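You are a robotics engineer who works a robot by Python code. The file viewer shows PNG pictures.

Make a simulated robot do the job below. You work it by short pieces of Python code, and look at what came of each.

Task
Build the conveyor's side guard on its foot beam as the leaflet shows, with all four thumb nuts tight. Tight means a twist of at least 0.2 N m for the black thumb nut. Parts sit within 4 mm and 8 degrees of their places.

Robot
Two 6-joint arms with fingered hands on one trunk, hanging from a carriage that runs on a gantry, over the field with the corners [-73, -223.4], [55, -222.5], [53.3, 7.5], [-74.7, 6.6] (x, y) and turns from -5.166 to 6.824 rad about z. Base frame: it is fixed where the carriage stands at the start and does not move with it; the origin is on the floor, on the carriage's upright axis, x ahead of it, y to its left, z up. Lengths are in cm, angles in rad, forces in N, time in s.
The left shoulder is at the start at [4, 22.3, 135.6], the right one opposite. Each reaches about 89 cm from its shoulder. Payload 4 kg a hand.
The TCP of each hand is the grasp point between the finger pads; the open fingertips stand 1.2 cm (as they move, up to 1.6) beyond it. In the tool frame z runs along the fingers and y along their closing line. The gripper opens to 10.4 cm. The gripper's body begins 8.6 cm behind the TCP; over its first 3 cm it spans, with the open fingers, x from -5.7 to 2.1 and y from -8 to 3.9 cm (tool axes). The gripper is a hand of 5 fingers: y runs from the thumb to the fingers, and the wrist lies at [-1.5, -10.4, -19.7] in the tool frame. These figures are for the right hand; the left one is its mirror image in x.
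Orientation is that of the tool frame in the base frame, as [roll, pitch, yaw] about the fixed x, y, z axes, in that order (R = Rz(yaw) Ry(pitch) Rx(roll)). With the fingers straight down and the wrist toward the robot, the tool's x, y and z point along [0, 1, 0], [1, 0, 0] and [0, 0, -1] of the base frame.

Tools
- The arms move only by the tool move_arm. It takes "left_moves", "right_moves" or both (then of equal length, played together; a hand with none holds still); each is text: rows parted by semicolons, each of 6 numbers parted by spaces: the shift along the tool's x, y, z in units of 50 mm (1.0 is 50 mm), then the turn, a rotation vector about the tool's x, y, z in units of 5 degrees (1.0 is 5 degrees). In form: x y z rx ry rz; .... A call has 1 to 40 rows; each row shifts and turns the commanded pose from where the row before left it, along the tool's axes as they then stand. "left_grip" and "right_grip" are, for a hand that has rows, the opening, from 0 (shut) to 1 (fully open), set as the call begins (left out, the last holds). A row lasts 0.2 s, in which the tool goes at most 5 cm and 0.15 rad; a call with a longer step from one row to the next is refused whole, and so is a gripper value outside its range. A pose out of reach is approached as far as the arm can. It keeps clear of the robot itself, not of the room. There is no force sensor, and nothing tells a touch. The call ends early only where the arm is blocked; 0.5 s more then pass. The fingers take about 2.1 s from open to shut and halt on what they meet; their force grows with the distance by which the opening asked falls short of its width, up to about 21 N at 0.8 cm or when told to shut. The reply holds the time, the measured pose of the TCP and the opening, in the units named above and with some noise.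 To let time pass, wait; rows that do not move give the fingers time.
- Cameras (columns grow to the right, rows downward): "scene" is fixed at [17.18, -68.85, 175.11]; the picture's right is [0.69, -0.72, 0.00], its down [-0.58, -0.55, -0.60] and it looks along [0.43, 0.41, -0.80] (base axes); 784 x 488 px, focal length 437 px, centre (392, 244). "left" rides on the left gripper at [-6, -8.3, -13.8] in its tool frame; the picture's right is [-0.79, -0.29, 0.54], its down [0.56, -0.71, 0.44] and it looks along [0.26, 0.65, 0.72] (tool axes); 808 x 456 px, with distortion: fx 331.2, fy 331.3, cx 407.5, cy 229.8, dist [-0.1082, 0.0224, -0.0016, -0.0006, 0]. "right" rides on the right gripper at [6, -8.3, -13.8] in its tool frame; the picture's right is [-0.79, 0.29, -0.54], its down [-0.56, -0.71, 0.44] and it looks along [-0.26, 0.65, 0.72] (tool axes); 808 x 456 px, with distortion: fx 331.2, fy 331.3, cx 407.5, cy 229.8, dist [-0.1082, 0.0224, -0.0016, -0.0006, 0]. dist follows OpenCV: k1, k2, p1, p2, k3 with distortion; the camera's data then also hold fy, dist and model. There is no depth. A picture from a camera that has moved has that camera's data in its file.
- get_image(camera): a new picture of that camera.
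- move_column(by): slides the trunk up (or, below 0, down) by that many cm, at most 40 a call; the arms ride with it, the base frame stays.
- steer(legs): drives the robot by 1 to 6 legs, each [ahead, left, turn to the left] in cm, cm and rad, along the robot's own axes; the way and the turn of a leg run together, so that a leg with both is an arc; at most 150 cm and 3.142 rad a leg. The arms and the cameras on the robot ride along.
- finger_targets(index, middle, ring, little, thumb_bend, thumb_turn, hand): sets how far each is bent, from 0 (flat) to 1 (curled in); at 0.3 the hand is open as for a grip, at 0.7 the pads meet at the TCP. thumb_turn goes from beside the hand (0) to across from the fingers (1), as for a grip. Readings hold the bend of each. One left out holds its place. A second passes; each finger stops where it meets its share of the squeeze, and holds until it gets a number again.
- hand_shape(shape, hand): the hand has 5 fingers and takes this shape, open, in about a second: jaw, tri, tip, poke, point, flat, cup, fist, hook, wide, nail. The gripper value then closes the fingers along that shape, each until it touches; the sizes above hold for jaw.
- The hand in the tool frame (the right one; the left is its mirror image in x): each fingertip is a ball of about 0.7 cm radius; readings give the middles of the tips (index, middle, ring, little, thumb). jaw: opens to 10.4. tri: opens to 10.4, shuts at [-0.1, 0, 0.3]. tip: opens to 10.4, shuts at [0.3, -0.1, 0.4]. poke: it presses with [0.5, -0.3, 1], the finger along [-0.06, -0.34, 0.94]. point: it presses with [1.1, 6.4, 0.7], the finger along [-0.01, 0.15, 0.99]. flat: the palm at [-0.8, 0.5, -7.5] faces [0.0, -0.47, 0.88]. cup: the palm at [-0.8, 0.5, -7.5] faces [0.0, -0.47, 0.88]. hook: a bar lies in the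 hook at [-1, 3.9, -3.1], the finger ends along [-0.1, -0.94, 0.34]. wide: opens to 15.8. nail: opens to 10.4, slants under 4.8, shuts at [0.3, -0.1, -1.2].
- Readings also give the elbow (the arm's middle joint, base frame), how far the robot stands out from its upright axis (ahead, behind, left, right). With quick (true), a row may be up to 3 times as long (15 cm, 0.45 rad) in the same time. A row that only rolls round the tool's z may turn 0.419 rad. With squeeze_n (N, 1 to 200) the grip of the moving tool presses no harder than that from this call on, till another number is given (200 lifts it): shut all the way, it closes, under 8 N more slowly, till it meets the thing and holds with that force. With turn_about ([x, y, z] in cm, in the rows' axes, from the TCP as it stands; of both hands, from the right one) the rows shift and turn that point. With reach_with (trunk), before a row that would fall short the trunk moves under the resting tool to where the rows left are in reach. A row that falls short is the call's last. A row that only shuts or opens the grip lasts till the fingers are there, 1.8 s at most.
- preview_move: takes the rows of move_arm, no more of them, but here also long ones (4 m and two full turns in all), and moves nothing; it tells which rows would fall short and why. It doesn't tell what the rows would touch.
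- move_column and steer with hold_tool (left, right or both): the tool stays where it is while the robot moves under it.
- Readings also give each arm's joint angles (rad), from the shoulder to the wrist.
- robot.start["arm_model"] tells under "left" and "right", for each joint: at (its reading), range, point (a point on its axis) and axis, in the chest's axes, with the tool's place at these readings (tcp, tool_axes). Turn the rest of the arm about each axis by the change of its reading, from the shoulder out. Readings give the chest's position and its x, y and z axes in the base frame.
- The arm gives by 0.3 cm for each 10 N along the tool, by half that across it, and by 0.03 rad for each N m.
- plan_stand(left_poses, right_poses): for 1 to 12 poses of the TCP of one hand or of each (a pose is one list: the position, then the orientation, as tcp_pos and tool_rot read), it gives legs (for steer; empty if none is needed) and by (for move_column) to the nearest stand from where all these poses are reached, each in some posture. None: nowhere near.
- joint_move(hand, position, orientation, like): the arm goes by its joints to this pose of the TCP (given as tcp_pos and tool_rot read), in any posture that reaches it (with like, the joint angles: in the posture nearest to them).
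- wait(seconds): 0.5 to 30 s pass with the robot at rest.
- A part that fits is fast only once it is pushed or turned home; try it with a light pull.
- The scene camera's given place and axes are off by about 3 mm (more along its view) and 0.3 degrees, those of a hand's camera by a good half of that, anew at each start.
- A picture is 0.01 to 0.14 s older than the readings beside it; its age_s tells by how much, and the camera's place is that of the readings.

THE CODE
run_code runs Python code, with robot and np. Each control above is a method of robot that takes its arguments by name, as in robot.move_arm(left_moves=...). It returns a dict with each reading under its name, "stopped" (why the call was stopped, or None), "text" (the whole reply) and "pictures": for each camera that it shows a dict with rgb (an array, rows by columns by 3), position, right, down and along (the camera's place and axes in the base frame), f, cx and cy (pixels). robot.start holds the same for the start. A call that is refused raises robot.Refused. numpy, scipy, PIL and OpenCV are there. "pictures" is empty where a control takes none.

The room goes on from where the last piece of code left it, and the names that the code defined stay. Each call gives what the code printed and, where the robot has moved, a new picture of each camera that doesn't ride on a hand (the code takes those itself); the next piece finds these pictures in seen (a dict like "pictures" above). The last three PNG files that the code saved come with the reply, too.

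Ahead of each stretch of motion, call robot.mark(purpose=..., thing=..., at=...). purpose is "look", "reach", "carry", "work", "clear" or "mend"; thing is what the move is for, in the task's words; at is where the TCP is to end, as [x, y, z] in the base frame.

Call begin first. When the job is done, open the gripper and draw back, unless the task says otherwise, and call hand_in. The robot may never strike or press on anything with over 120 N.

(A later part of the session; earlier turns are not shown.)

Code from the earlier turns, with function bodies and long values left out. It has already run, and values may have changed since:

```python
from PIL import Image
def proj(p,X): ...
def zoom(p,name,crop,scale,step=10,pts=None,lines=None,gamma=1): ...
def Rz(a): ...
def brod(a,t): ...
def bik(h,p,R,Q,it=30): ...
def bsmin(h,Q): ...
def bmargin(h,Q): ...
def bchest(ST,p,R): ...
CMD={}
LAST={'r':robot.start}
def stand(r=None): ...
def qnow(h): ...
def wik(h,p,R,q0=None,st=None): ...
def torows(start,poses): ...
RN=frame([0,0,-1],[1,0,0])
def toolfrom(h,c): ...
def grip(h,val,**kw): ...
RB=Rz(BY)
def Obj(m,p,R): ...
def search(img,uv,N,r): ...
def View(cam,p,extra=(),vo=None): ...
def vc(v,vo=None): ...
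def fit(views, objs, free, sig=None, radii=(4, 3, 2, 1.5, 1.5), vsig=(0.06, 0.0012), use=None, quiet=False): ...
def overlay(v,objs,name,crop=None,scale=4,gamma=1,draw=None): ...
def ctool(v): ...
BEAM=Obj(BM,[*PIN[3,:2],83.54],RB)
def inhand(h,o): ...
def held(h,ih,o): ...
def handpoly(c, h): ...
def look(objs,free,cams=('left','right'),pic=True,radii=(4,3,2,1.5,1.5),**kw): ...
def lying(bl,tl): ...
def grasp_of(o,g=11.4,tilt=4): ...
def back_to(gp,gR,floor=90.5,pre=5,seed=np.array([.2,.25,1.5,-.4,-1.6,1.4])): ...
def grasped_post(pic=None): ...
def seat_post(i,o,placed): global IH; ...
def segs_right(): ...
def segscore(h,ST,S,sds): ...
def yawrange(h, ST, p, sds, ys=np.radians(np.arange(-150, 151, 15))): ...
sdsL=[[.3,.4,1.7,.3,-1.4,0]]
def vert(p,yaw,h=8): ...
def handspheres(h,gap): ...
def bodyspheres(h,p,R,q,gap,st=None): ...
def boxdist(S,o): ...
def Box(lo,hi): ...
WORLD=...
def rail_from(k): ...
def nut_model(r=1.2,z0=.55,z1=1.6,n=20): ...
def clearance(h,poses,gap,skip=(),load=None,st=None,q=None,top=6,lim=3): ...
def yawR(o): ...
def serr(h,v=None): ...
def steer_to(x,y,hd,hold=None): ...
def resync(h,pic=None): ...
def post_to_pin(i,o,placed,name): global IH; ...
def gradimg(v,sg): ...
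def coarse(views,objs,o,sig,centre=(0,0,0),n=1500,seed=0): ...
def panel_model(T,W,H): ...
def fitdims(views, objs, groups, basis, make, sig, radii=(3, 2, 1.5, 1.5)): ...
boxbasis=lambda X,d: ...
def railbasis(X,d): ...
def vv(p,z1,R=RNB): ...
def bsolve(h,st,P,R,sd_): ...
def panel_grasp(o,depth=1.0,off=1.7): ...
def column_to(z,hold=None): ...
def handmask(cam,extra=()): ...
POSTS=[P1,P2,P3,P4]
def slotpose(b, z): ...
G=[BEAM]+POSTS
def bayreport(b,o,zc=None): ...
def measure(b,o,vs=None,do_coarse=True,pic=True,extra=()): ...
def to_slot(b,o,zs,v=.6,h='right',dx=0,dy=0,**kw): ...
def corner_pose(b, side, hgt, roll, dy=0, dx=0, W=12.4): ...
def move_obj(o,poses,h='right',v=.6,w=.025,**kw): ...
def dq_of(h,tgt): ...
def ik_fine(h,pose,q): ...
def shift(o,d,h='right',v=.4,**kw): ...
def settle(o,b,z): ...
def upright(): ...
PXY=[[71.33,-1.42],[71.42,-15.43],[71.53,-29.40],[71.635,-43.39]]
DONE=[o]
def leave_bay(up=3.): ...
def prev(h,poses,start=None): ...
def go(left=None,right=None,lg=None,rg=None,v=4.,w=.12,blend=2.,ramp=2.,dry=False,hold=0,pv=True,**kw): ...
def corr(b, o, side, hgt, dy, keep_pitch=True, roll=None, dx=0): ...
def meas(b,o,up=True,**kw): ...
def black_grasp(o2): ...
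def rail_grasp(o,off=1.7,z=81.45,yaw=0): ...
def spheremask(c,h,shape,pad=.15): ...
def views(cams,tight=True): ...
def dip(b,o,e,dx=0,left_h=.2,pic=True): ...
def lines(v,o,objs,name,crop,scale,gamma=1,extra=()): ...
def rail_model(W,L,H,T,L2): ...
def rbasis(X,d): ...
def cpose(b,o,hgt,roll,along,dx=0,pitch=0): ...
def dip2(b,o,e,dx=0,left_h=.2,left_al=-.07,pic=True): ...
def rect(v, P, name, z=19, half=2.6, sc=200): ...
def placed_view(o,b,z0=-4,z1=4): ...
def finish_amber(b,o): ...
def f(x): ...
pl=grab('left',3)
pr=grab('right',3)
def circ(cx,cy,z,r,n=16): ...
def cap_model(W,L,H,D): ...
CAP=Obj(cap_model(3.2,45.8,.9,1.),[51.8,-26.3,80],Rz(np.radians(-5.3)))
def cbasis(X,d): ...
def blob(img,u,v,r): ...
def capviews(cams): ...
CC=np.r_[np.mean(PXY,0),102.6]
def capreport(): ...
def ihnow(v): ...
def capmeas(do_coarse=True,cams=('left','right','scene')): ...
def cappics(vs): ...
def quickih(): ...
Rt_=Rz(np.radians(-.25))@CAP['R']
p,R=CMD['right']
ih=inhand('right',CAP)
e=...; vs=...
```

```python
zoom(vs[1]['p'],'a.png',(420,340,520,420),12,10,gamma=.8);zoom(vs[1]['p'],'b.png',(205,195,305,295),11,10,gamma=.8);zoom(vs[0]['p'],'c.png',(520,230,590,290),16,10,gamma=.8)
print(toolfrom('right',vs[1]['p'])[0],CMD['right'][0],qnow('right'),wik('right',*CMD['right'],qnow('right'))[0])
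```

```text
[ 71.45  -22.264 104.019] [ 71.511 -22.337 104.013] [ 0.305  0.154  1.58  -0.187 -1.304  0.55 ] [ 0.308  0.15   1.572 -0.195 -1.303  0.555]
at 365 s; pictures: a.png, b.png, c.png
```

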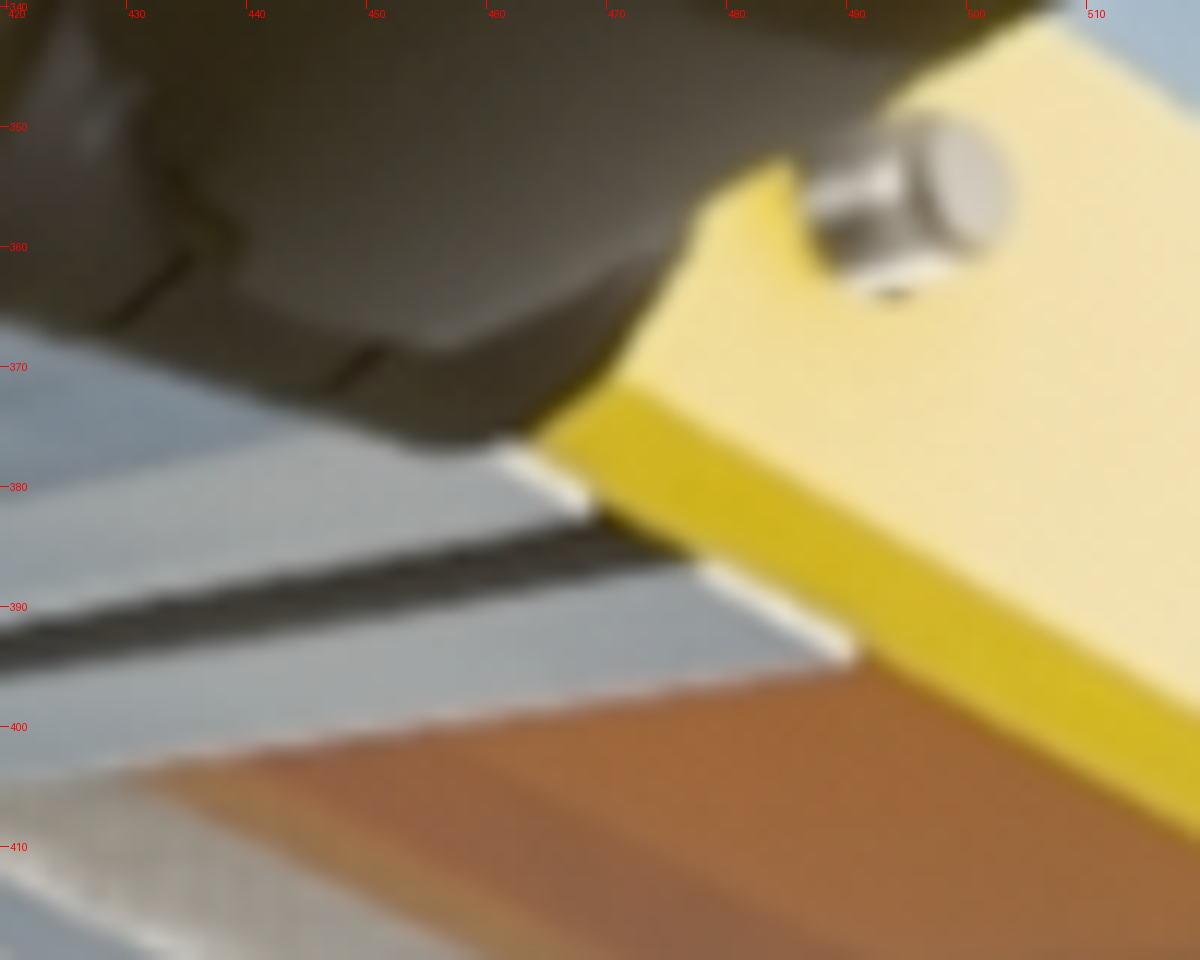

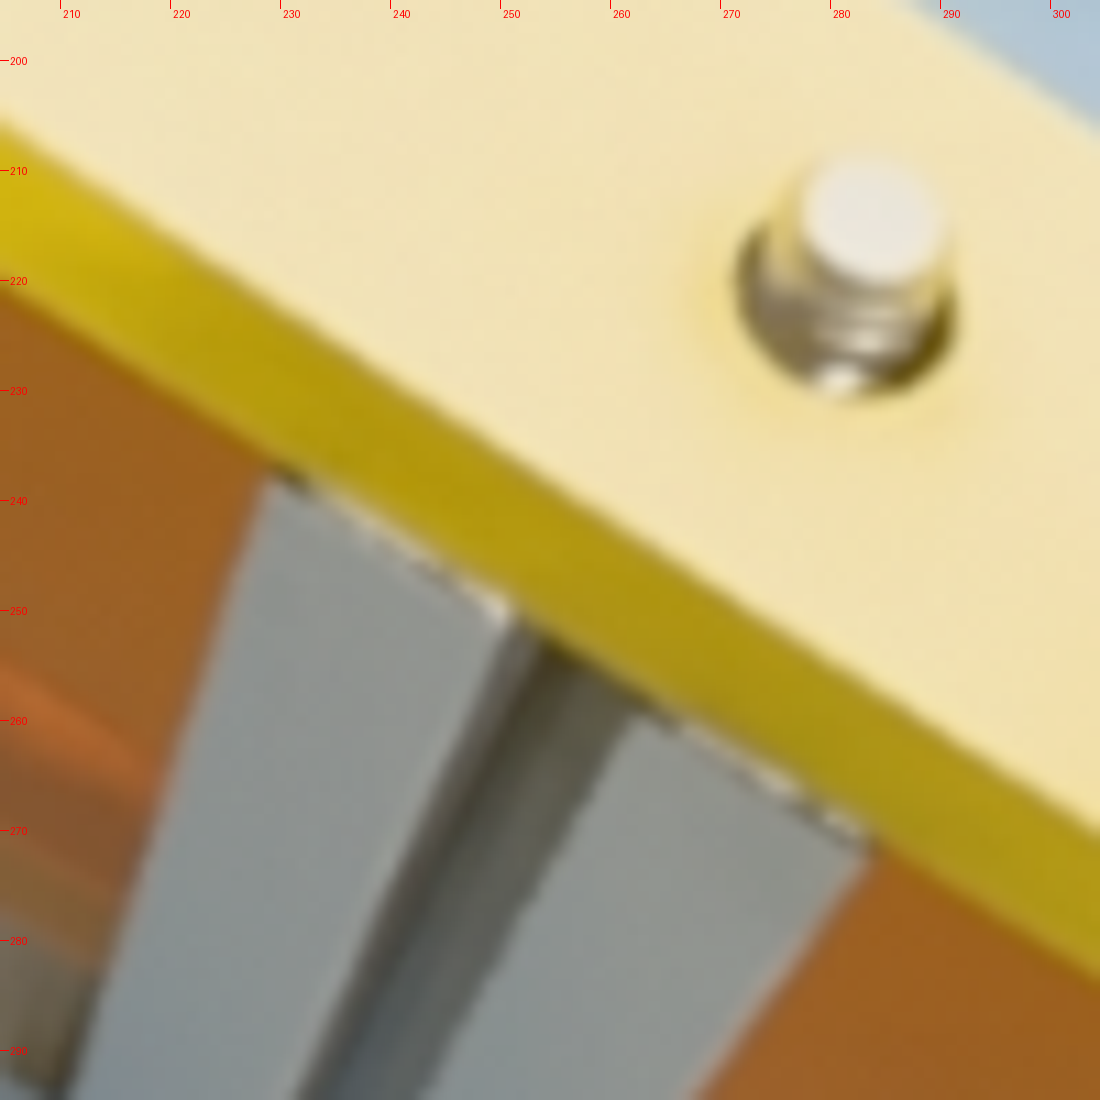

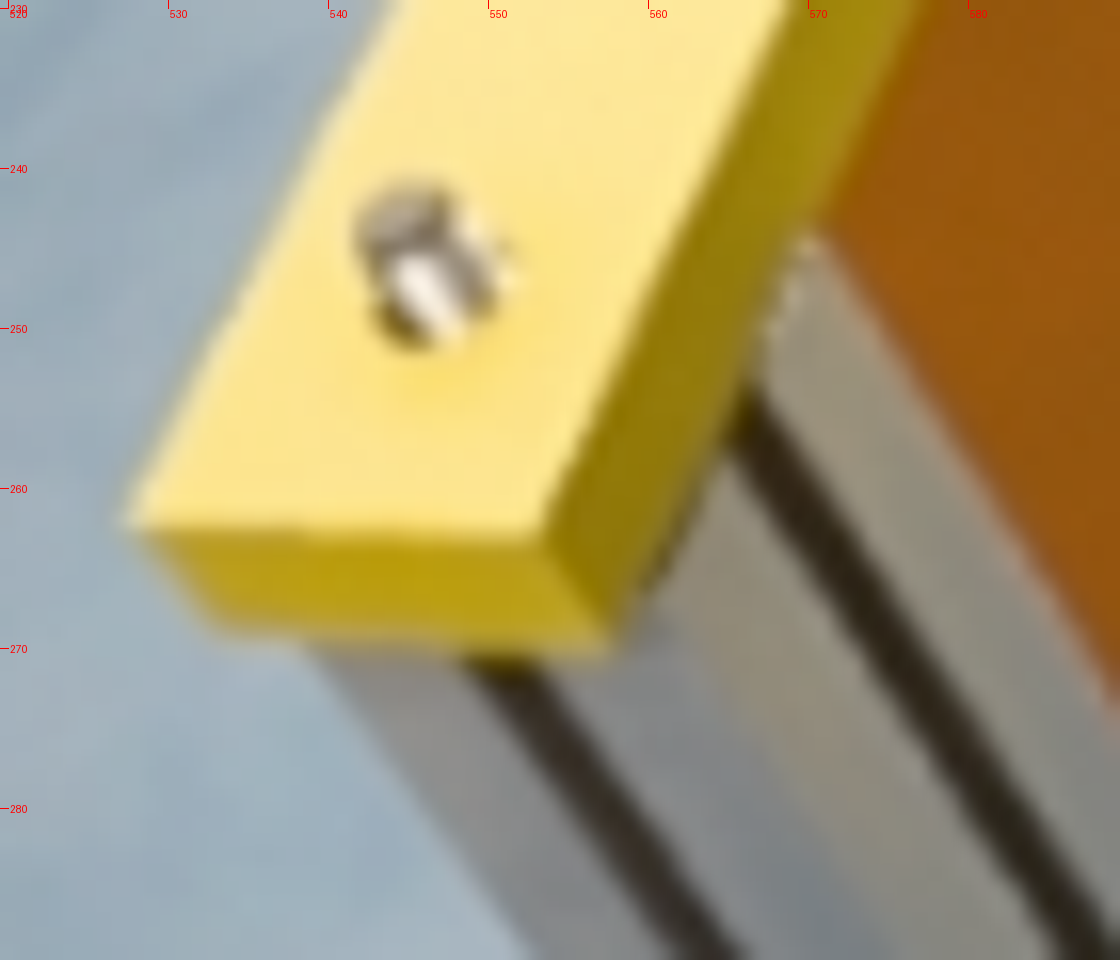

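```python
robot.mark(purpose='work',thing='yellow cap strip',at=[71.5,-22.35,103.7])
z0=CAP['p'][2]
shift(CAP,np.array([0,0,-.36]),v=.2);CAP['p'][2]=z0-.2
vs,e=capmeas()
zoom(vs[1]['p'],'a.png',(420,340,520,420),10,10,gamma=.8);zoom(vs[1]['p'],'b.png',(205,195,305,295),9,10,gamma=.8)
print(toolfrom('right',vs[1]['p'])[0],CMD['right'][0],qnow('right'),wik('right',*CMD['right'],qnow('right'))[0])
```

```text
dq mrad [-2.7 -1.  -8.2 -1.7 10.6  2.6]
t 366.1 stopped None stand [  2.97  -21.33    0.576 146.45 ]
  right [ 71.78 -22.42 103.98] [3.113, -0.007, 1.594] gap 2.38 err [ 0.27 -0.08  0.33] rot [ 0.1 -0.3  0.4] q [ 0.31  0.16  1.57 -0.19 -1.3   0.55]
  coarse [ 0.17 -0.12  0.16] [-0.2 -0.6 -0.2]
fit [('l', 249, 0.31), ('l', 83, 0.19), ('l', 342, 0.27), ('l', 214, 0.24), ('l', 175, 0.15), ('l', 150, 0.26), ('r', 376, 0.24), ('r', 44, 0.22), ('r', 256, 0.3), ('r', 369, 0.39), ('r', 309, 0.32), ('r', 40, 0.3), ('s', 166, 0.26), ('s', 37, 0.16), ('s', 138, 0.16), ('s', 146, 0.21), ('s', 213, 0.14)]
  p [ 71.56 -22.37 102.9 ] +- [0.03 0.02 0.03] rot vs beam [0.06 1.28 0.04] +- [0.07 0.29 0.06]
  p [71.32 -1.41 83.6 ] +- [0.02 0.02 0.02] rot vs beam [0.06 0.33 0.06] +- [0.09 0.07 0.27]
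  p [ 71.4  -15.41  83.6 ] +- [0.02 0.02 0.02] rot vs beam [-0.08  0.22 -0.93] +- [0.06 0.09 0.36]
  p [ 71.53 -29.39  83.6 ] +- [0.02 0.02 0.02] rot vs beam [-0.08  0.21 -0.24] +- [0.12 0.08 0.28]
  p [ 71.63 -43.39  83.6 ] +- [0.02 0.02 0.02] rot vs beam [ 0.03  0.18 -0.21] +- [0.13 0.11 0.44]
  vo [[-0.01, -0.02, 0.05, 0.06, 0.13, -0.03], [-0.1, -0.01, 0.04, -0.02, -0.02, -0.03], [-0.01, -0.01, -0.0, -0.01, 0.0, -0.01]]
  in hand [ 0.02 -0.13  1.13] [-0.3   2.72 -0.7 ]
  holes vs studs (across, along, height over post top):
 [[-0.04   0.058  0.325]
 [ 0.031  0.014  0.31 ]
 [ 0.017 -0.008  0.295]
 [ 0.036  0.032  0.281]]
[ 71.665 -22.395 104.036] [ 71.511 -22.337 103.653] [ 0.307  0.155  1.573 -0.187 -1.3    0.55 ] [ 0.304  0.148  1.565 -0.197 -1.293  0.558]
at 366 s; pictures: scene, a.png, b.png
```

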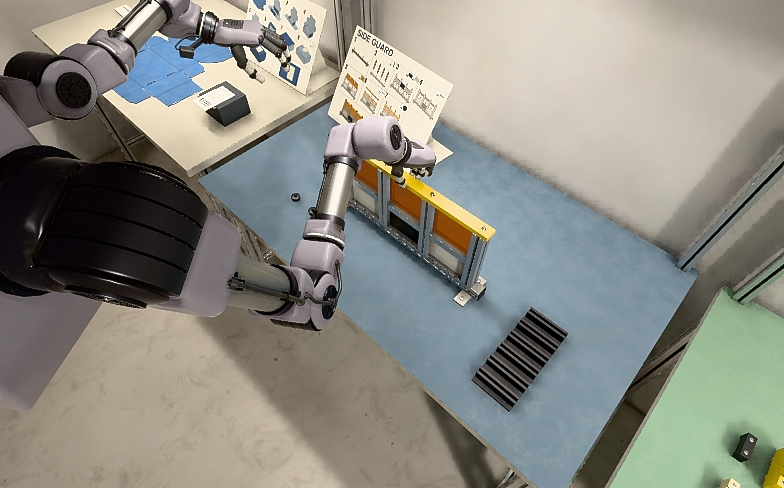

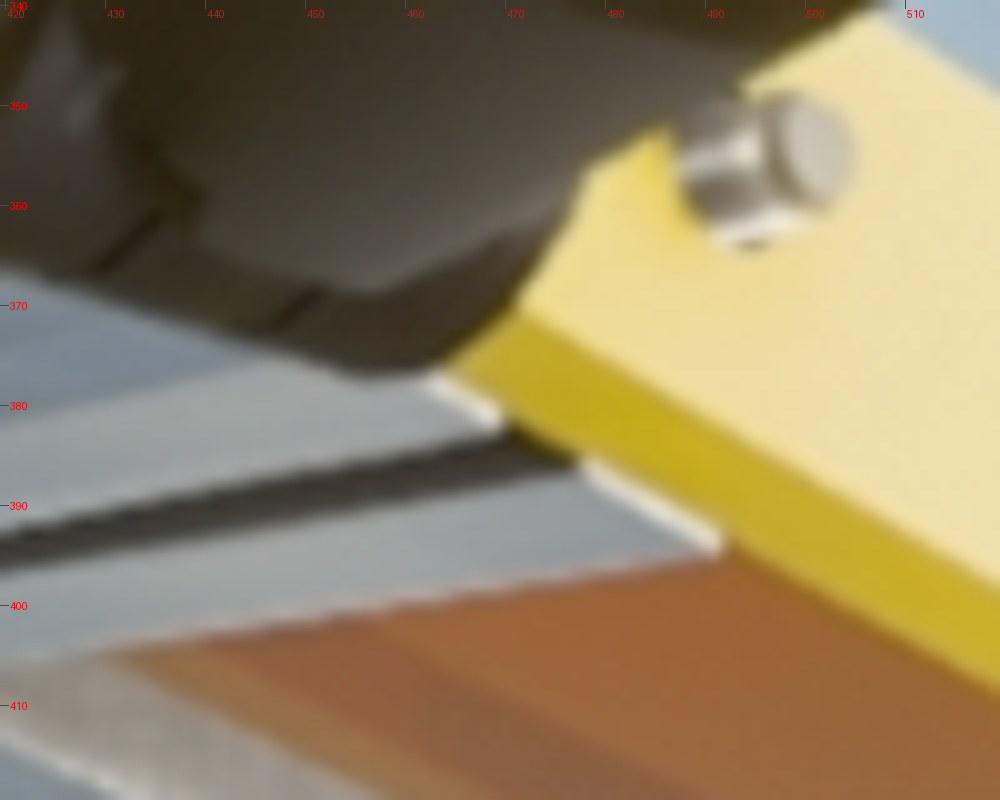

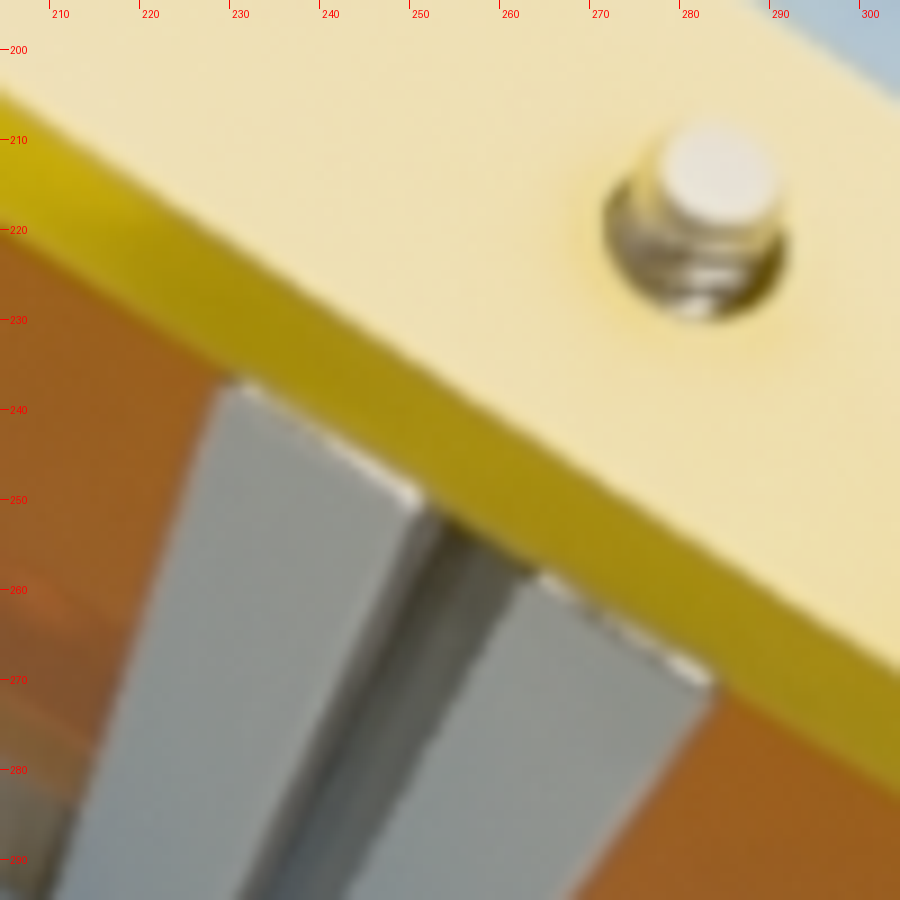

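```python
zoom(pr,'a.png',(280,180,375,275),12,10,gamma=1.3);zoom(pr,'b.png',(485,345,565,435),12,10,gamma=1.3);zoom(pl,'c.png',(530,232,578,275),22,10,gamma=1.2)
```

```text
at 366 s; pictures: a.png, b.png, c.png
```

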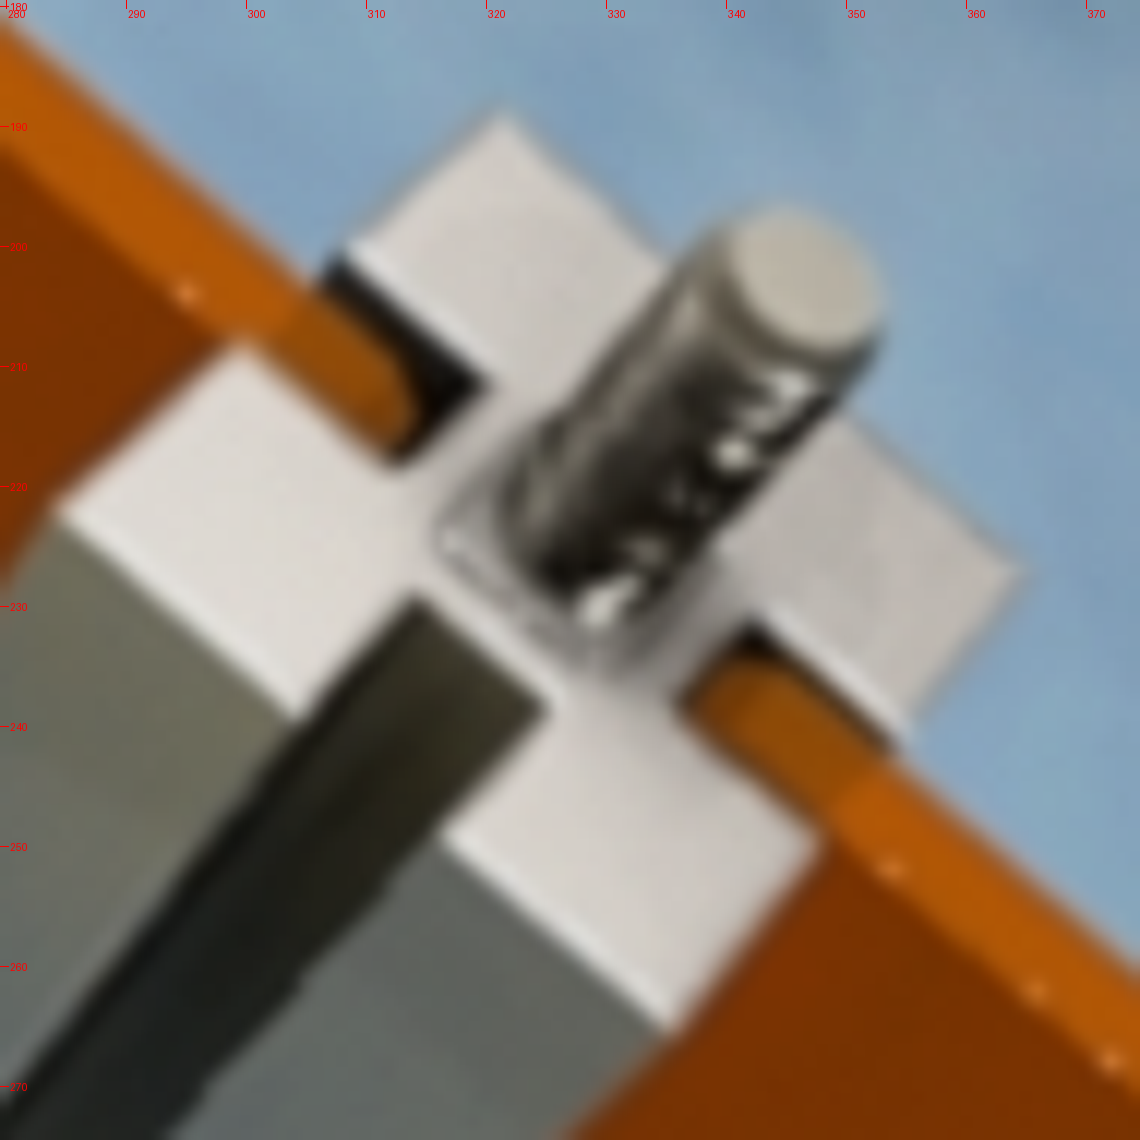

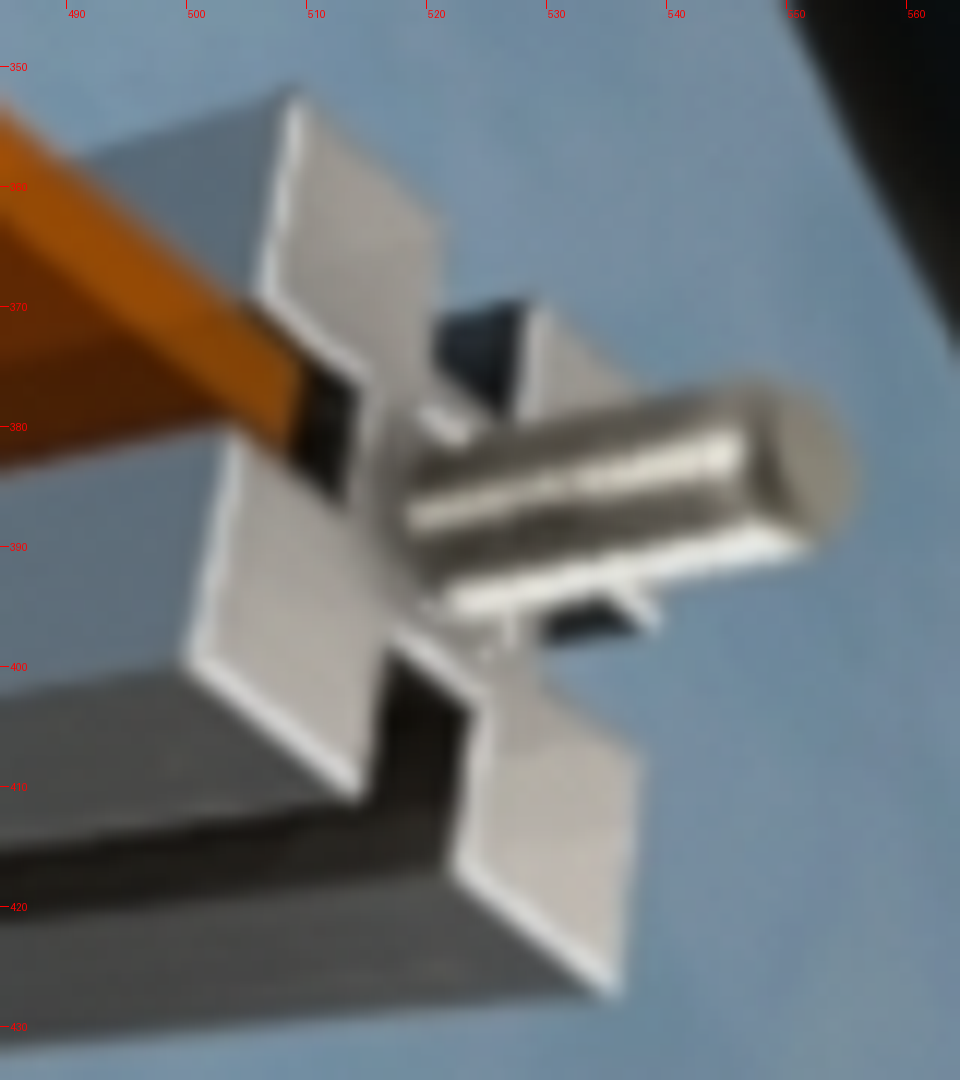

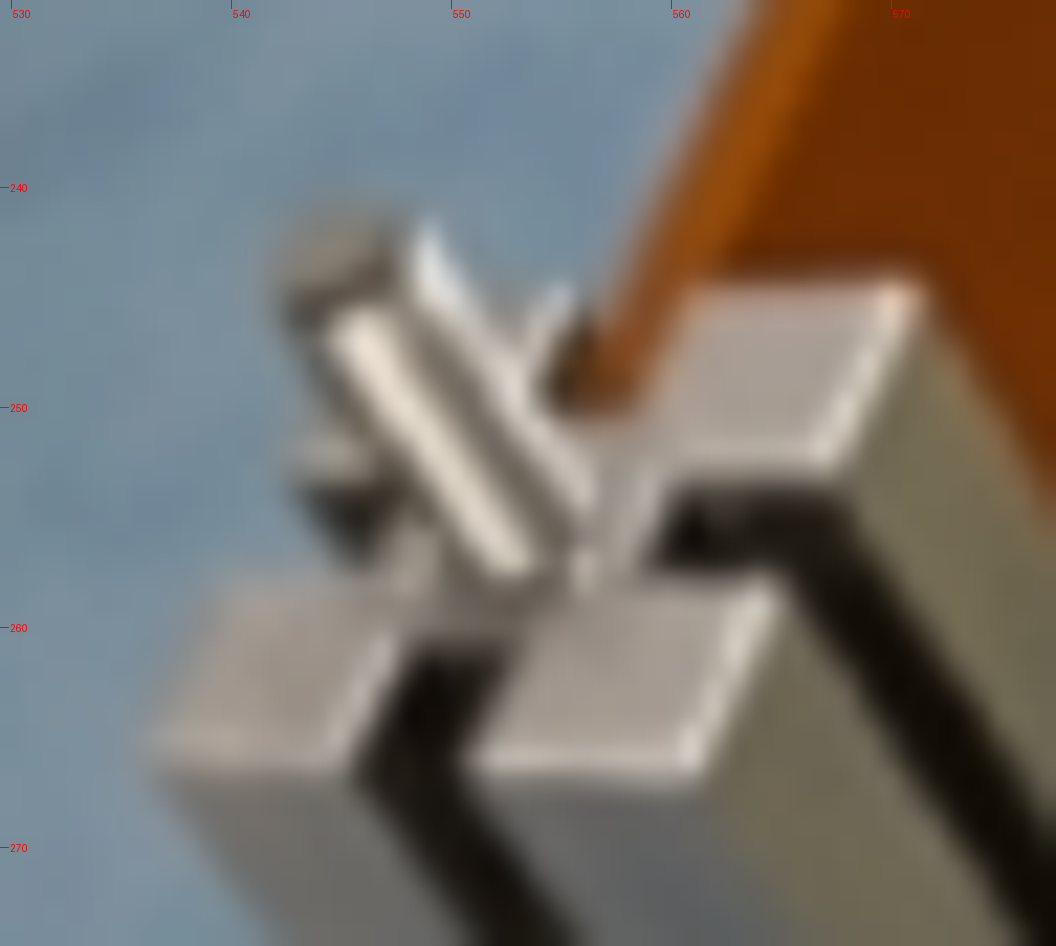

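```python
import time
def bm2(h,Q): return np.minimum(bmargin(h,Q),Q[:,1]+.17+.05)
def yawrange2(h,ST,p,sds,step=15,mg=.08,y0=None):
    bestn=np.zeros(len(ST));lo=np.zeros(len(ST));Qb=np.zeros((len(ST),6))
    for sd_ in sds:
        y0=ST[:,2] 
        def tg(i,y):
            P,Rr=bchest(ST[i],p,np.eye(3));return P,Rr@brod(np.array([0,0,1.]),y)@RN
        I=np.arange(len(ST))
        Q0,ok=bik(h,*tg(I,y0),np.tile(np.array(sd_,float),(len(ST),1)),30);ok&=bm2(h,Q0)>mg;ext=[]
        for d in(1,-1):
            Q=Q0.copy();al=ok.copy();n=np.zeros(len(ST))
            for k in range(1,int(270/step)+1):
                i=np.where(al)[0]
                if not len(i): break
                q,o=bik(h,*tg(i,y0[i]+np.radians(d*k*step)),Q[i],10);o&=(bm2(h,q)>mg)&(np.abs(q-Q[i]).max(1)<.6)&(bsmin(h,q)>.1);Q[i]=q;al[i]=o;n[i]+=o
            ext.append(n)
        n=(ext[0]+ext[1])*step;u=n>bestn;bestn[u]=n[u];lo[u]=-ext[1][u]*step+np.degrees(y0[u]);Qb[u]=Q0[u]
    return bestn,lo,Qb
# in chest coordinates: the stud at (a,b,c) from the chest
t0=time.time()
A=np.array([(a,b,c) for a in np.arange(20,72,4.) for b in np.arange(-4,72,4.) for c in(-57,-50,-41)])
STc=np.c_[-A[:,0],-A[:,1],np.zeros(len(A)),-A[:,2]]
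n,lo,Qb=yawrange2('left',STc,[0,0,0],sdsL);print(sdsL,time.time()-t0)
for c in(-57,-50,-41):
    print('c',c,'rows a, cols b',np.arange(-4,72,4))
    k=A[:,2]==c
    for a,row,l in zip(np.arange(20,72,4),n[k].reshape(13,-1),lo[k].reshape(13,-1)): print('%3d'%a,' '.join('%3d'%x for x in row))
k=A[:,2]==-57
for a,l in zip(np.arange(20,72,4),lo[k].reshape(13,-1)): print('%3d'%a,' '.join('%4d'%x for x in l))
```

```text
[[0.3, 0.4, 1.7, 0.3, -1.4, 0]] 1.3189127445220947
c -57 rows a, cols b [-4  0  4  8 12 16 20 24 28 32 36 40 44 48 52 56 60 64 68]
 20   0   0   0   0   0   0   0   0 135 180 270 270 150   0   0   0   0   0  15
 24   0   0   0   0   0   0   0 120 135 180 240 255 270 135 135   0   0  60  30
 28   0   0   0   0   0   0   0 105 135 180 240 240 255 255 135   0   0   0  15
 32   0   0   0   0   0   0   0 105 120 180 240 255 255 255 270 180   0  30  15
 36   0   0   0   0   0   0   0 105 135 195 255 255 255 270 270 255 195  30   0
 40   0   0   0   0   0   0   0 105 150 255 255 255 285 285 240 210 165 135 105
 44   0   0   0   0   0   0   0 120 150 270 285 285 270 225 195 180 150 105   0
 48   0   0   0   0   0   0   0 135 165 270 255 225 210 195 165 135 120  90   0
 52   0   0   0   0   0   0   0 120 135 210 195 180 180 150 135 105  75   0   0
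 56   0   0   0   0   0   0   0  90 135 165 150 135 120 120  90  60   0   0   0
 60   0   0   0   0   0   0  60  75 135 120 120 105  90  60   0   0   0   0   0
 64   0   0   0   0   0   0  45  60  75  75  60  45  30   0   0   0   0   0   0
 68   0   0   0   0   0   0   0   0   0   0   0   0   0   0   0   0   0   0   0
c -50 rows a, cols b [-4  0  4  8 12 16 20 24 28 32 36 40 44 48 52 56 60 64 68]
 20   0   0   0   0   0   0   0   0 135 165 120   0   0   0   0   0   0   0   0
 24   0   0   0   0   0   0   0   0 135 165 225 105   0   0   0   0   0   0   0
 28   0   0   0   0   0   0   0   0 120 165 225 225 105   0   0   0   0   0   0
 32   0   0   0   0   0   0   0   0 120 150 210 225 225 120 120   0   0   0   0
 36   0   0   0   0   0   0   0   0 120 150 210 210 210 225 225 120 135   0  30
 40   0   0   0   0   0   0   0  90 120 165 210 210 225 225 225 225 225 195 150
 44   0   0   0   0   0   0   0  90 120 180 225 225 225 225 225 210 195 165 135
 48   0   0   0   0   0   0   0 105 135 225 225 225 240 240 210 180 150 120 105
 52   0   0   0   0   0   0   0 105 135 270 255 240 210 195 165 150 120  90   0
 56   0   0   0   0   0   0   0 105 150 210 195 195 180 150 135 105  90   0   0
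 60   0   0   0   0   0   0   0  90 120 180 165 135 135 120  90  75   0   0   0
 64   0   0   0   0   0   0   0  75 120 120 120 105  90  75  45   0   0   0   0
 68   0   0   0   0   0   0  45  60  90  90  60  45  30   0   0   0   0   0   0
c -41 rows a, cols b [-4  0  4  8 12 16 20 24 28 32 36 40 44 48 52 56 60 64 68]
 20   0   0   0   0   0   0   0   0   0   0   0   0   0   0   0   0   0   0   0
 24   0   0   0   0   0   0   0   0   0   0   0   0   0   0   0   0   0   0   0
 28   0   0   0   0   0   0   0   0   0   0   0   0   0   0   0   0   0   0   0
 32   0   0   0   0   0   0   0   0   0   0  90   0   0   0   0   0   0   0   0
 36   0   0   0   0   0   0   0   0 105 150 105  90   0   0   0   0   0   0   0
 40   0   0   0   0   0   0   0   0 105 135 180 195  90   0   0   0   0   0  45
 44   0   0   0   0   0   0   0   0 105 135 180 180 180 180 195 195 195 195 165
 48   0   0   0   0   0   0   0  75 105 150 180 180 195 195 195 195 210 165 135
 52   0   0   0   0   0   0   0  75 120 195 195 195 195 210 225 195 165 135 105
 56   0   0   0   0   0   0   0  90 120 195 195 210 210 195 180 165 135  90  75
 60   0   0   0   0   0   0   0 105 135 210 195 195 180 150 135 105  90  75   0
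 64   0   0   0   0   0   0   0  90 120 180 165 135 135 120  90  75   0   0   0
 68   0   0   0   0   0   0   0  75 120 120 120 105  90  75  60   0   0   0   0
 20    0    0    0    0    0    0    0    0 -120 -120 -135 -135  -15    0    0    0    0    0  -15
 24    0    0    0    0    0    0    0 -120 -120 -120 -120 -135 -135    0    0    0    0  -60  -30
 28    0    0    0    0    0    0    0 -105 -120 -120 -120 -120 -120 -120    0    0    0    0  -15
 32    0    0    0    0    0    0    0 -105 -105 -120 -120 -120 -120 -120 -120    0    0  -30  -15
 36    0    0    0    0    0    0    0 -105 -105 -120 -120 -120 -120 -120 -105  -75  -45  -30    0
 40    0    0    0    0    0    0    0 -105 -120 -120 -120 -120 -135 -105  -75  -60  -30  -15    0
 44    0    0    0    0    0    0    0 -120 -120 -120 -135 -120 -105  -75  -60  -45  -30    0    0
 48    0    0    0    0    0    0    0 -135 -135 -120 -105  -90  -75  -60  -45  -30  -15    0    0
 52    0    0    0    0    0    0    0 -105  -90  -90  -75  -60  -60  -45  -30  -15    0    0    0
 56    0    0    0    0    0    0    0  -75  -75  -60  -60  -45  -30  -30  -15    0    0    0    0
 60    0    0    0    0    0    0  -60  -60  -60  -45  -45  -30  -15    0    0    0    0    0    0
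 64    0    0    0    0    0    0  -45  -30  -30  -30  -15    0    0    0    0    0    0    0    0
 68    0    0    0    0    0    0    0    0    0    0    0    0    0    0    0    0    0    0    0
at 366 s; pictures: none, as the robot has not moved
```

```python
for zc in(154,157,160):
    A=np.array([(a,b) for a in np.arange(40,56,2.) for b in np.arange(30,52,2.)])
    STc=np.c_[-A[:,0],-A[:,1],np.zeros(len(A)),np.full(len(A),zc-105.8)]
    n,lo,Qb=yawrange2('left',STc,[0,0,0],sdsL,step=5,mg=.08)
    print(zc,'cols b',np.arange(30,52,2))
    for a,row,l in zip(np.arange(40,56,2),n.reshape(8,-1),lo.reshape(8,-1)): print('%3d'%a,' '.join('%3d'%x for x in row),'|',' '.join('%4d'%x for x in l))
NUTS={k:WORLD['nut'+k] for k in 'ABCD'};print({k:v['p'].round(2) for k,v in NUTS.items()})
for zc in(154,157,160):
    ST=np.array([[12.9,-17.7,np.radians(-22),zc],[15,-20,np.radians(-22),zc],[18,-22,np.radians(-20),zc]])
    for k in 'CD':
        n,lo,Qb=yawrange2('left',ST,np.r_[NUTS[k]['p'][:2],81.5],sdsL,step=5);print(zc,k,n,lo,Qb[0].round(2))
```

```text
154 cols b [30 32 34 36 38 40 42 44 46 48 50]
 40 135 165 215 215 215 215 215 220 220 220 225 | -100 -105 -105 -105 -105 -105 -105 -105 -105 -105 -105
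 42 140 160 215 215 215 220 220 220 220 225 225 | -100 -100 -105 -105 -105 -105 -105 -105 -105 -105 -105
 44 140 165 215 215 220 220 220 225 225 230 230 | -100 -100 -100 -100 -105 -105 -105 -105 -105 -105 -105
 46 145 175 215 215 215 220 225 225 230 235 235 | -100 -100 -100 -100 -100 -100 -105 -105 -105 -105 -100
 48 145 215 220 220 225 230 230 235 245 235 245 | -100 -100 -100 -100 -105 -105 -105 -105 -110  -95  -85
 50 155 225 225 230 230 235 250 245 255 240 225 | -105 -105 -105 -105 -105 -105 -115 -105  -95  -85  -75
 52 160 235 240 250 255 260 250 240 225 215 205 | -105 -110 -110 -115 -115 -105  -95  -90  -80  -75  -65
 54 180 265 260 250 245 230 225 215 205 195 185 | -120 -115 -110 -105 -100  -90  -85  -80  -70  -65  -60
157 cols b [30 32 34 36 38 40 42 44 46 48 50]
 40 145 170 230 230 230 230 230 235 235 235 240 | -105 -105 -110 -110 -110 -110 -110 -110 -110 -110 -110
 42 150 175 225 230 230 230 235 235 240 240 250 | -105 -105 -105 -110 -110 -110 -110 -110 -110 -110 -115
 44 150 185 225 230 235 235 240 240 245 255 245 | -105 -105 -105 -105 -110 -110 -110 -110 -110 -115 -100
 46 155 230 235 235 240 240 245 250 255 270 250 | -105 -105 -110 -110 -110 -110 -110 -115 -110 -100  -85
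 48 160 240 240 240 250 260 260 270 255 240 225 | -110 -110 -110 -110 -115 -120 -115 -105  -95  -85  -75
 50 170 250 260 270 280 265 255 240 235 220 205 | -115 -115 -120 -125 -115 -105 -100  -90  -85  -75  -65
 52 185 275 265 255 245 240 225 220 205 195 190 | -125 -120 -115 -105 -100  -95  -85  -80  -70  -65  -60
 54 180 240 235 230 225 210 205 195 190 175 170 | -110 -105 -100  -95  -90  -80  -75  -70  -65  -55  -50
160 cols b [30 32 34 36 38 40 42 44 46 48 50]
 40 155 185 240 245 245 245 245 250 255 265 270 | -110 -110 -115 -115 -115 -115 -115 -115 -115 -120 -120
 42 160 240 245 245 245 250 250 260 270 270 280 | -110 -110 -115 -115 -115 -115 -115 -120 -125 -115 -100
 44 165 245 250 250 250 260 270 275 290 265 250 | -115 -115 -115 -115 -115 -120 -125 -125 -110  -95  -85
 46 170 255 260 265 270 285 290 275 260 240 225 | -115 -115 -120 -120 -125 -130 -115 -105  -95  -85  -75
 48 185 290 305 295 280 270 255 245 230 220 205 | -125 -135 -140 -125 -115 -110 -100  -90  -80  -75  -65
 50 190 275 270 260 250 240 230 220 205 200 185 | -125 -120 -115 -110 -100  -95  -85  -80  -70  -65  -55
 52 180 245 240 230 225 215 205 200 190 175 170 | -110 -105 -100  -95  -90  -80  -75  -70  -65  -55  -50
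 54 220 215 215 210 200 190 185 175 170 155 150 |  -95  -90  -90  -85  -75  -70  -65  -60  -55  -45  -40
{'A': array([81.91, 12.71, 80.  ]), 'B': array([85.02, -1.56, 80.  ]), 'C': array([60.91,  3.59, 79.98]), 'D': array([60.88, 11.05, 80.01])}
154 C [195. 215. 245.] [ -92.  -97. -110.] [-0.14  0.22  1.16  0.41 -0.4  -0.22]
154 D [180. 195.  80.] [-72. -77. -80.] [-0.17  0.37  1.13  0.74 -0.38 -0.43]
157 C [55. 60. 70.] [-67. -72. -80.] [-0.06  0.21  0.98  0.54 -0.31 -0.38]
157 D [40. 35. 45.] [-47. -47. -55.] [-0.07  0.35  0.94  0.95 -0.33 -0.69]
160 C [ 0.  0. 25.] [  0.   0. -45.] [0. 0. 0. 0. 0. 0.]
160 D [0. 0. 0.] [0. 0. 0.] [0. 0. 0. 0. 0. 0.]
at 366 s; pictures: none, as the robot has not moved
```

```python
p0,R0=CMD['right'];st=stand()
park=(Rz(st[2])@[33,-37,-40]+st[[0,1,3]],Rz(st[2]-.35)@RN);print(park[0])
path=[(p0+[0,0,3.5],R0),(np.array([66.,-24,108.]),R0),park]
PS=go(right=path,v=4,dry=True)
if 'every row is in reach' in robot.preview_move(right_moves=torows(CMD['right'],PS['right']))['text']:
    robot.mark(purpose='clear',thing='yellow cap strip',at=[float(x) for x in park[0]])
    grip('right',.45)
    go(right=path,v=4)
upright()
vs=views(('left','scene'));vs[1]['mask']=np.maximum(spheremask(vc(vs[1]),'right',vs[1]['mask'].shape),spheremask(vc(vs[1]),'left',vs[1]['mask'].shape))
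CAP['p']=CC+[0,0,.2];CAP['R']=RB.copy();objs=G+DONE+[CAP];ps=[.03,.03,.02,.004,.004,.01]
fit(vs,objs,[CAP]+POSTS,use=[CAP,BEAM]+POSTS,sig=[[.3,.3,.3,.01,.005,.01]]+[ps]*4,radii=(3,2,1.5,1.2));e=capreport()
overlay(vs[0],objs,'l.png',(510,30,690,290),5,draw=[CAP]+POSTS);overlay(vs[1],objs,'s.png',(325,125,505,260),8,draw=[CAP]+POSTS)
```

```text
[ 50.797 -34.39  106.45 ]
right n 9 margin 0.11 smin 0.16 dq 0.16 q [-0.51  0.55  2.4   0.04 -1.32  0.77]
  preview: every row is in reach
right fingertips at the last pose, as now bent (base frame): [[52.7, -33.3, 105.9], [53.1, -34.9, 106.0], [51.1, -37.1, 112.9], [51.1, -38.8, 113.3], [49.0, -34.8, 106.0]]
t 367.6 stopped None stand [  2.94  -21.33    0.576 146.44 ]
  right [ 71.69 -22.3  103.54] [3.113, -0.007, 1.594] gap 4.76 err [ 0.18  0.04 -0.11] rot [ 0.1 -0.3  0.4] q [ 0.3   0.15  1.57 -0.19 -1.29  0.55]
  tips [[0.8, 3.17, 0.36], [-0.97, 3.12, 0.41], [-2.57, -0.73, -5.7], [-4.2, -1.02, -6.27], [-0.03, -3.17, 0.24]] bend [0.52, 0.52, 0.96, 0.97, 0.52, 1.0]
t 369.7 stopped None stand [  2.94  -21.32    0.576 146.44 ]
  right [ 50.91 -34.37 106.39] [3.136, -0.001, 1.794] gap 4.8 err [ 0.11  0.02 -0.06] rot [ 0.1 -0.3 -0.2] q [-0.52  0.57  2.4   0.04 -1.3   0.78]
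fit [('l', 324, 0.25), ('l', 83, 0.13), ('l', 347, 0.26), ('l', 217, 0.26), ('l', 179, 0.14), ('l', 151, 0.37), ('s', 314, 0.22), ('s', 44, 0.27), ('s', 128, 0.13), ('s', 91, 0.21), ('s', 132, 0.23), ('s', 210, 0.13)]
  p [ 71.49 -22.38 102.86] +- [0.04 0.04 0.04] rot vs beam [ 0.01 -0.31  0.04] +- [0.11 0.26 0.1 ]
  p [71.33 -1.42 83.6 ] +- [0.02 0.02 0.02] rot vs beam [ 0.   -0.1  -0.08] +- [0.12 0.11 0.42]
  p [ 71.41 -15.42  83.6 ] +- [0.02 0.03 0.02] rot vs beam [-0.03 -0.1  -0.44] +- [0.15 0.11 0.43]
  p [ 71.52 -29.4   83.6 ] +- [0.02 0.03 0.02] rot vs beam [ 0.   -0.11 -0.26] +- [0.15 0.11 0.45]
  p [ 71.64 -43.39  83.6 ] +- [0.02 0.03 0.02] rot vs beam [ 0.03 -0.06  0.19] +- [0.14 0.13 0.46]
  vo [[-0.04, 0.0, 0.07, 0.04, 0.1, 0.0], [0.0, -0.01, -0.01, -0.02, -0.01, -0.02]]
  holes vs studs (across, along, height over post top):
 [[0.027 0.033 0.264]
 [0.059 0.027 0.261]
 [0.067 0.019 0.259]
 [0.047 0.018 0.256]]
at 370 s; pictures: scene, l.png, s.png
```

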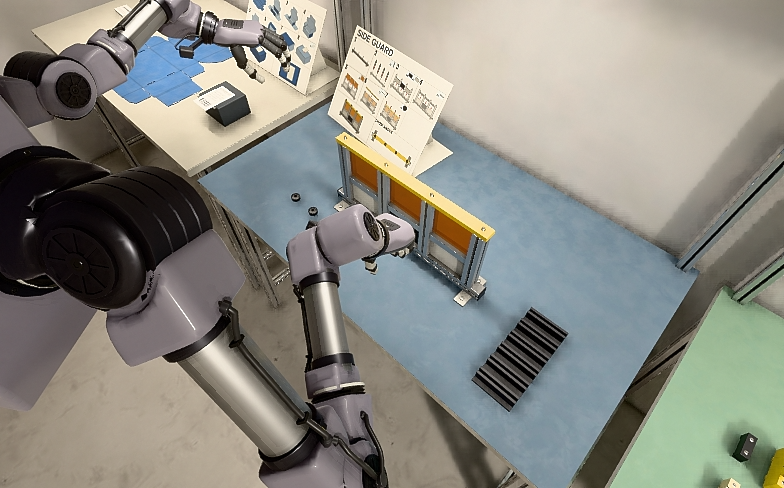

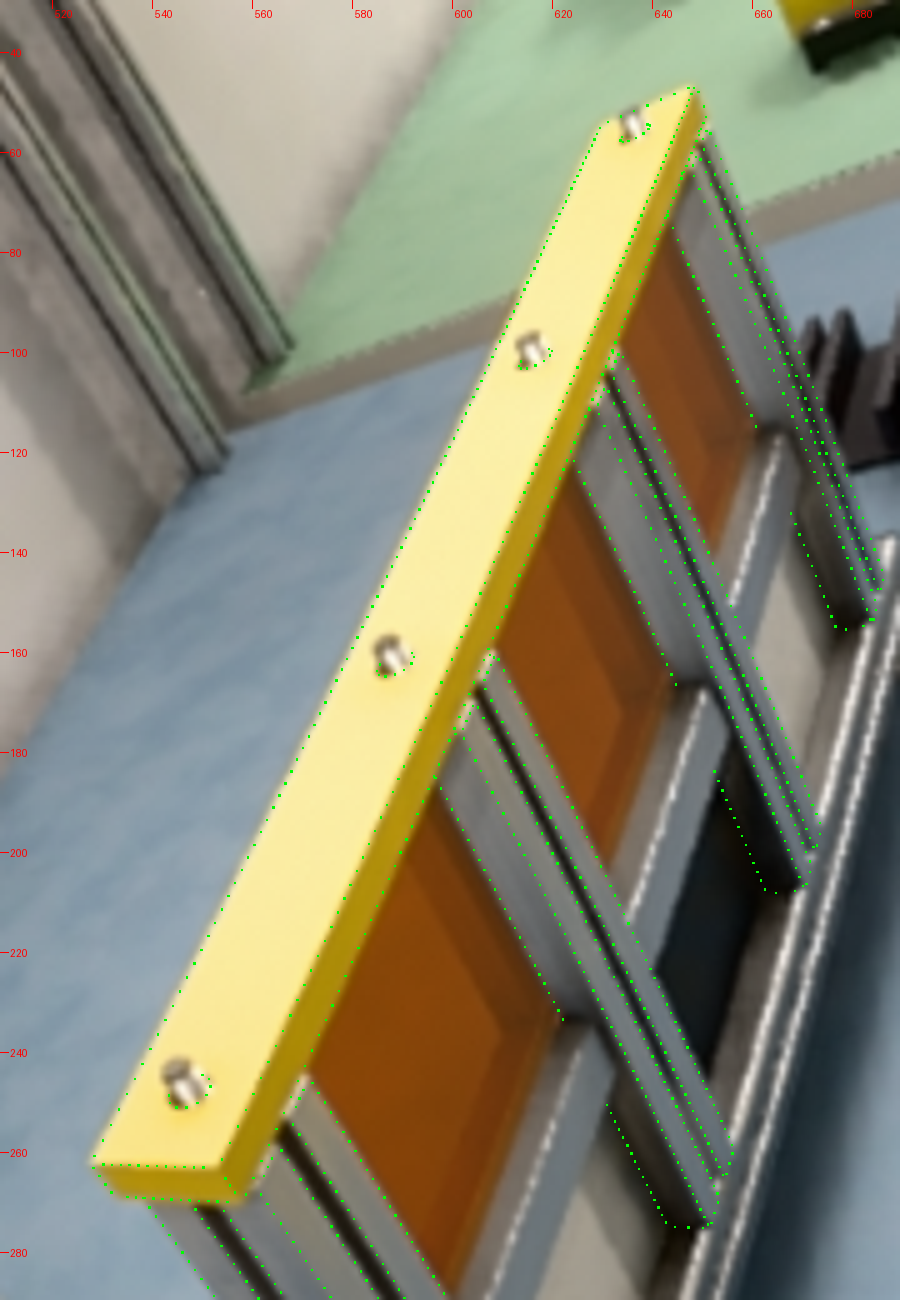

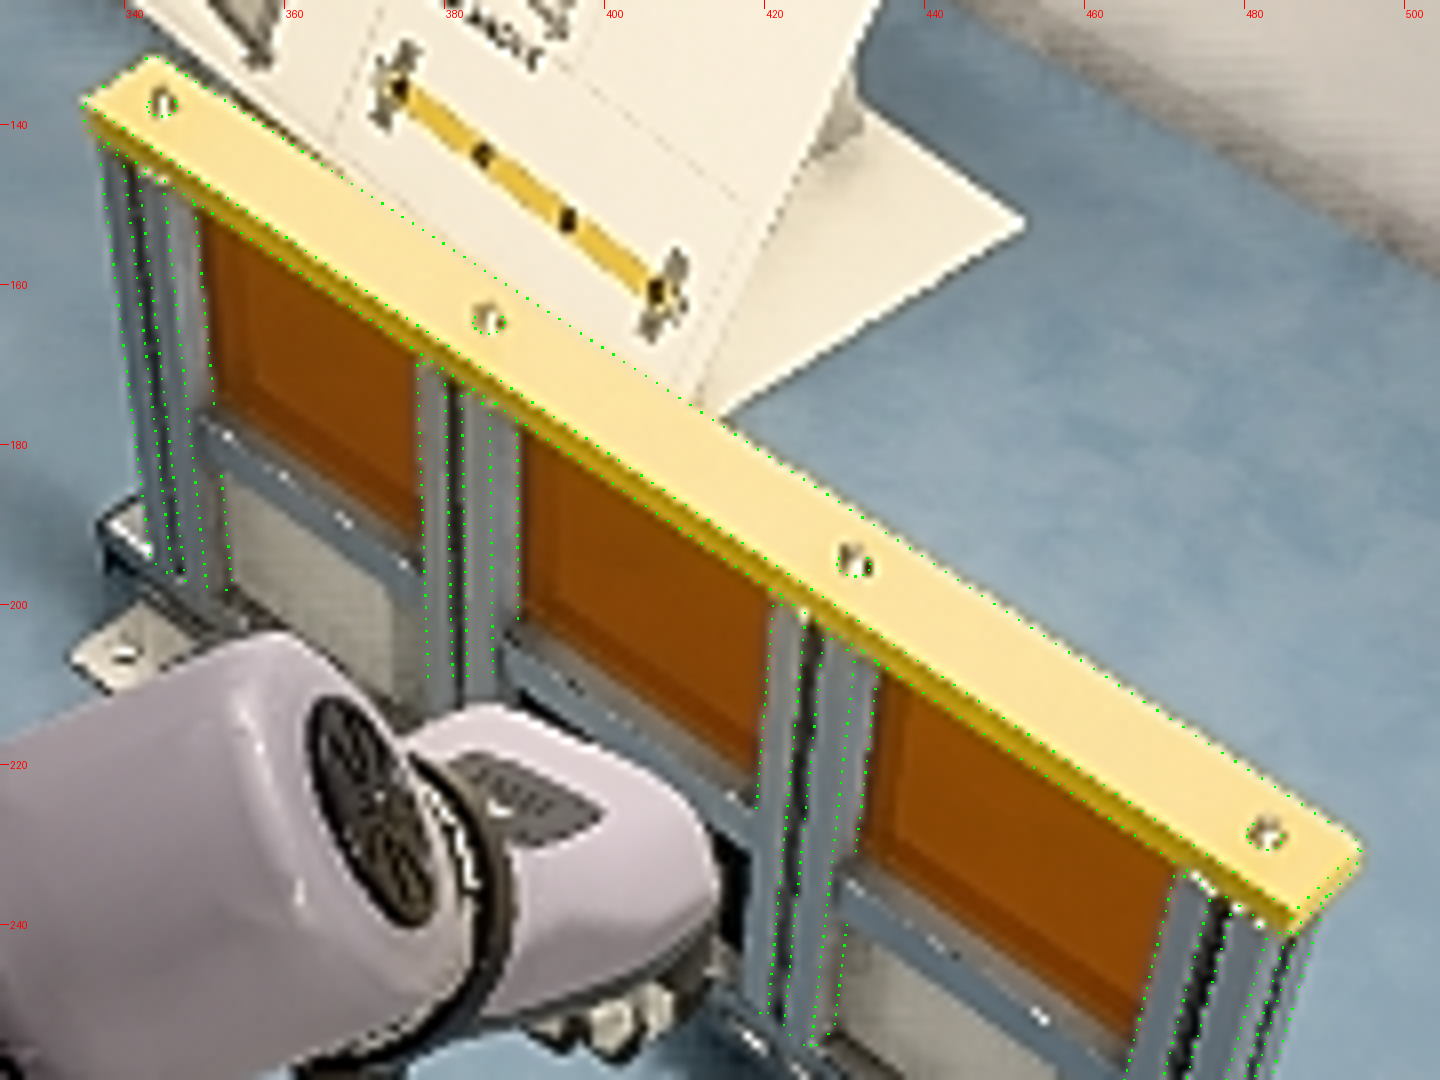

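```python
vr=views(('right',),tight=False)[0];c=vc(vr)
Image.fromarray(vr['p']['rgb']).save('r0.png')
U=proj(c,[[69.95,y,102.7] for x,y in PXY]);print(U)
for nm,k in(('a',1),('b',2)):
    u,v_=U[k].astype(int);zoom(vr['p'],nm+'.png',(max(u-40,0),max(v_-35,0),u+40,v_+30),14,10)
```

```text
[[231.292 -61.506]
 [331.053  35.458]
 [432.384 137.07 ]
 [526.389 235.502]]
at 370 s; pictures: r0.png, a.png, b.png
```

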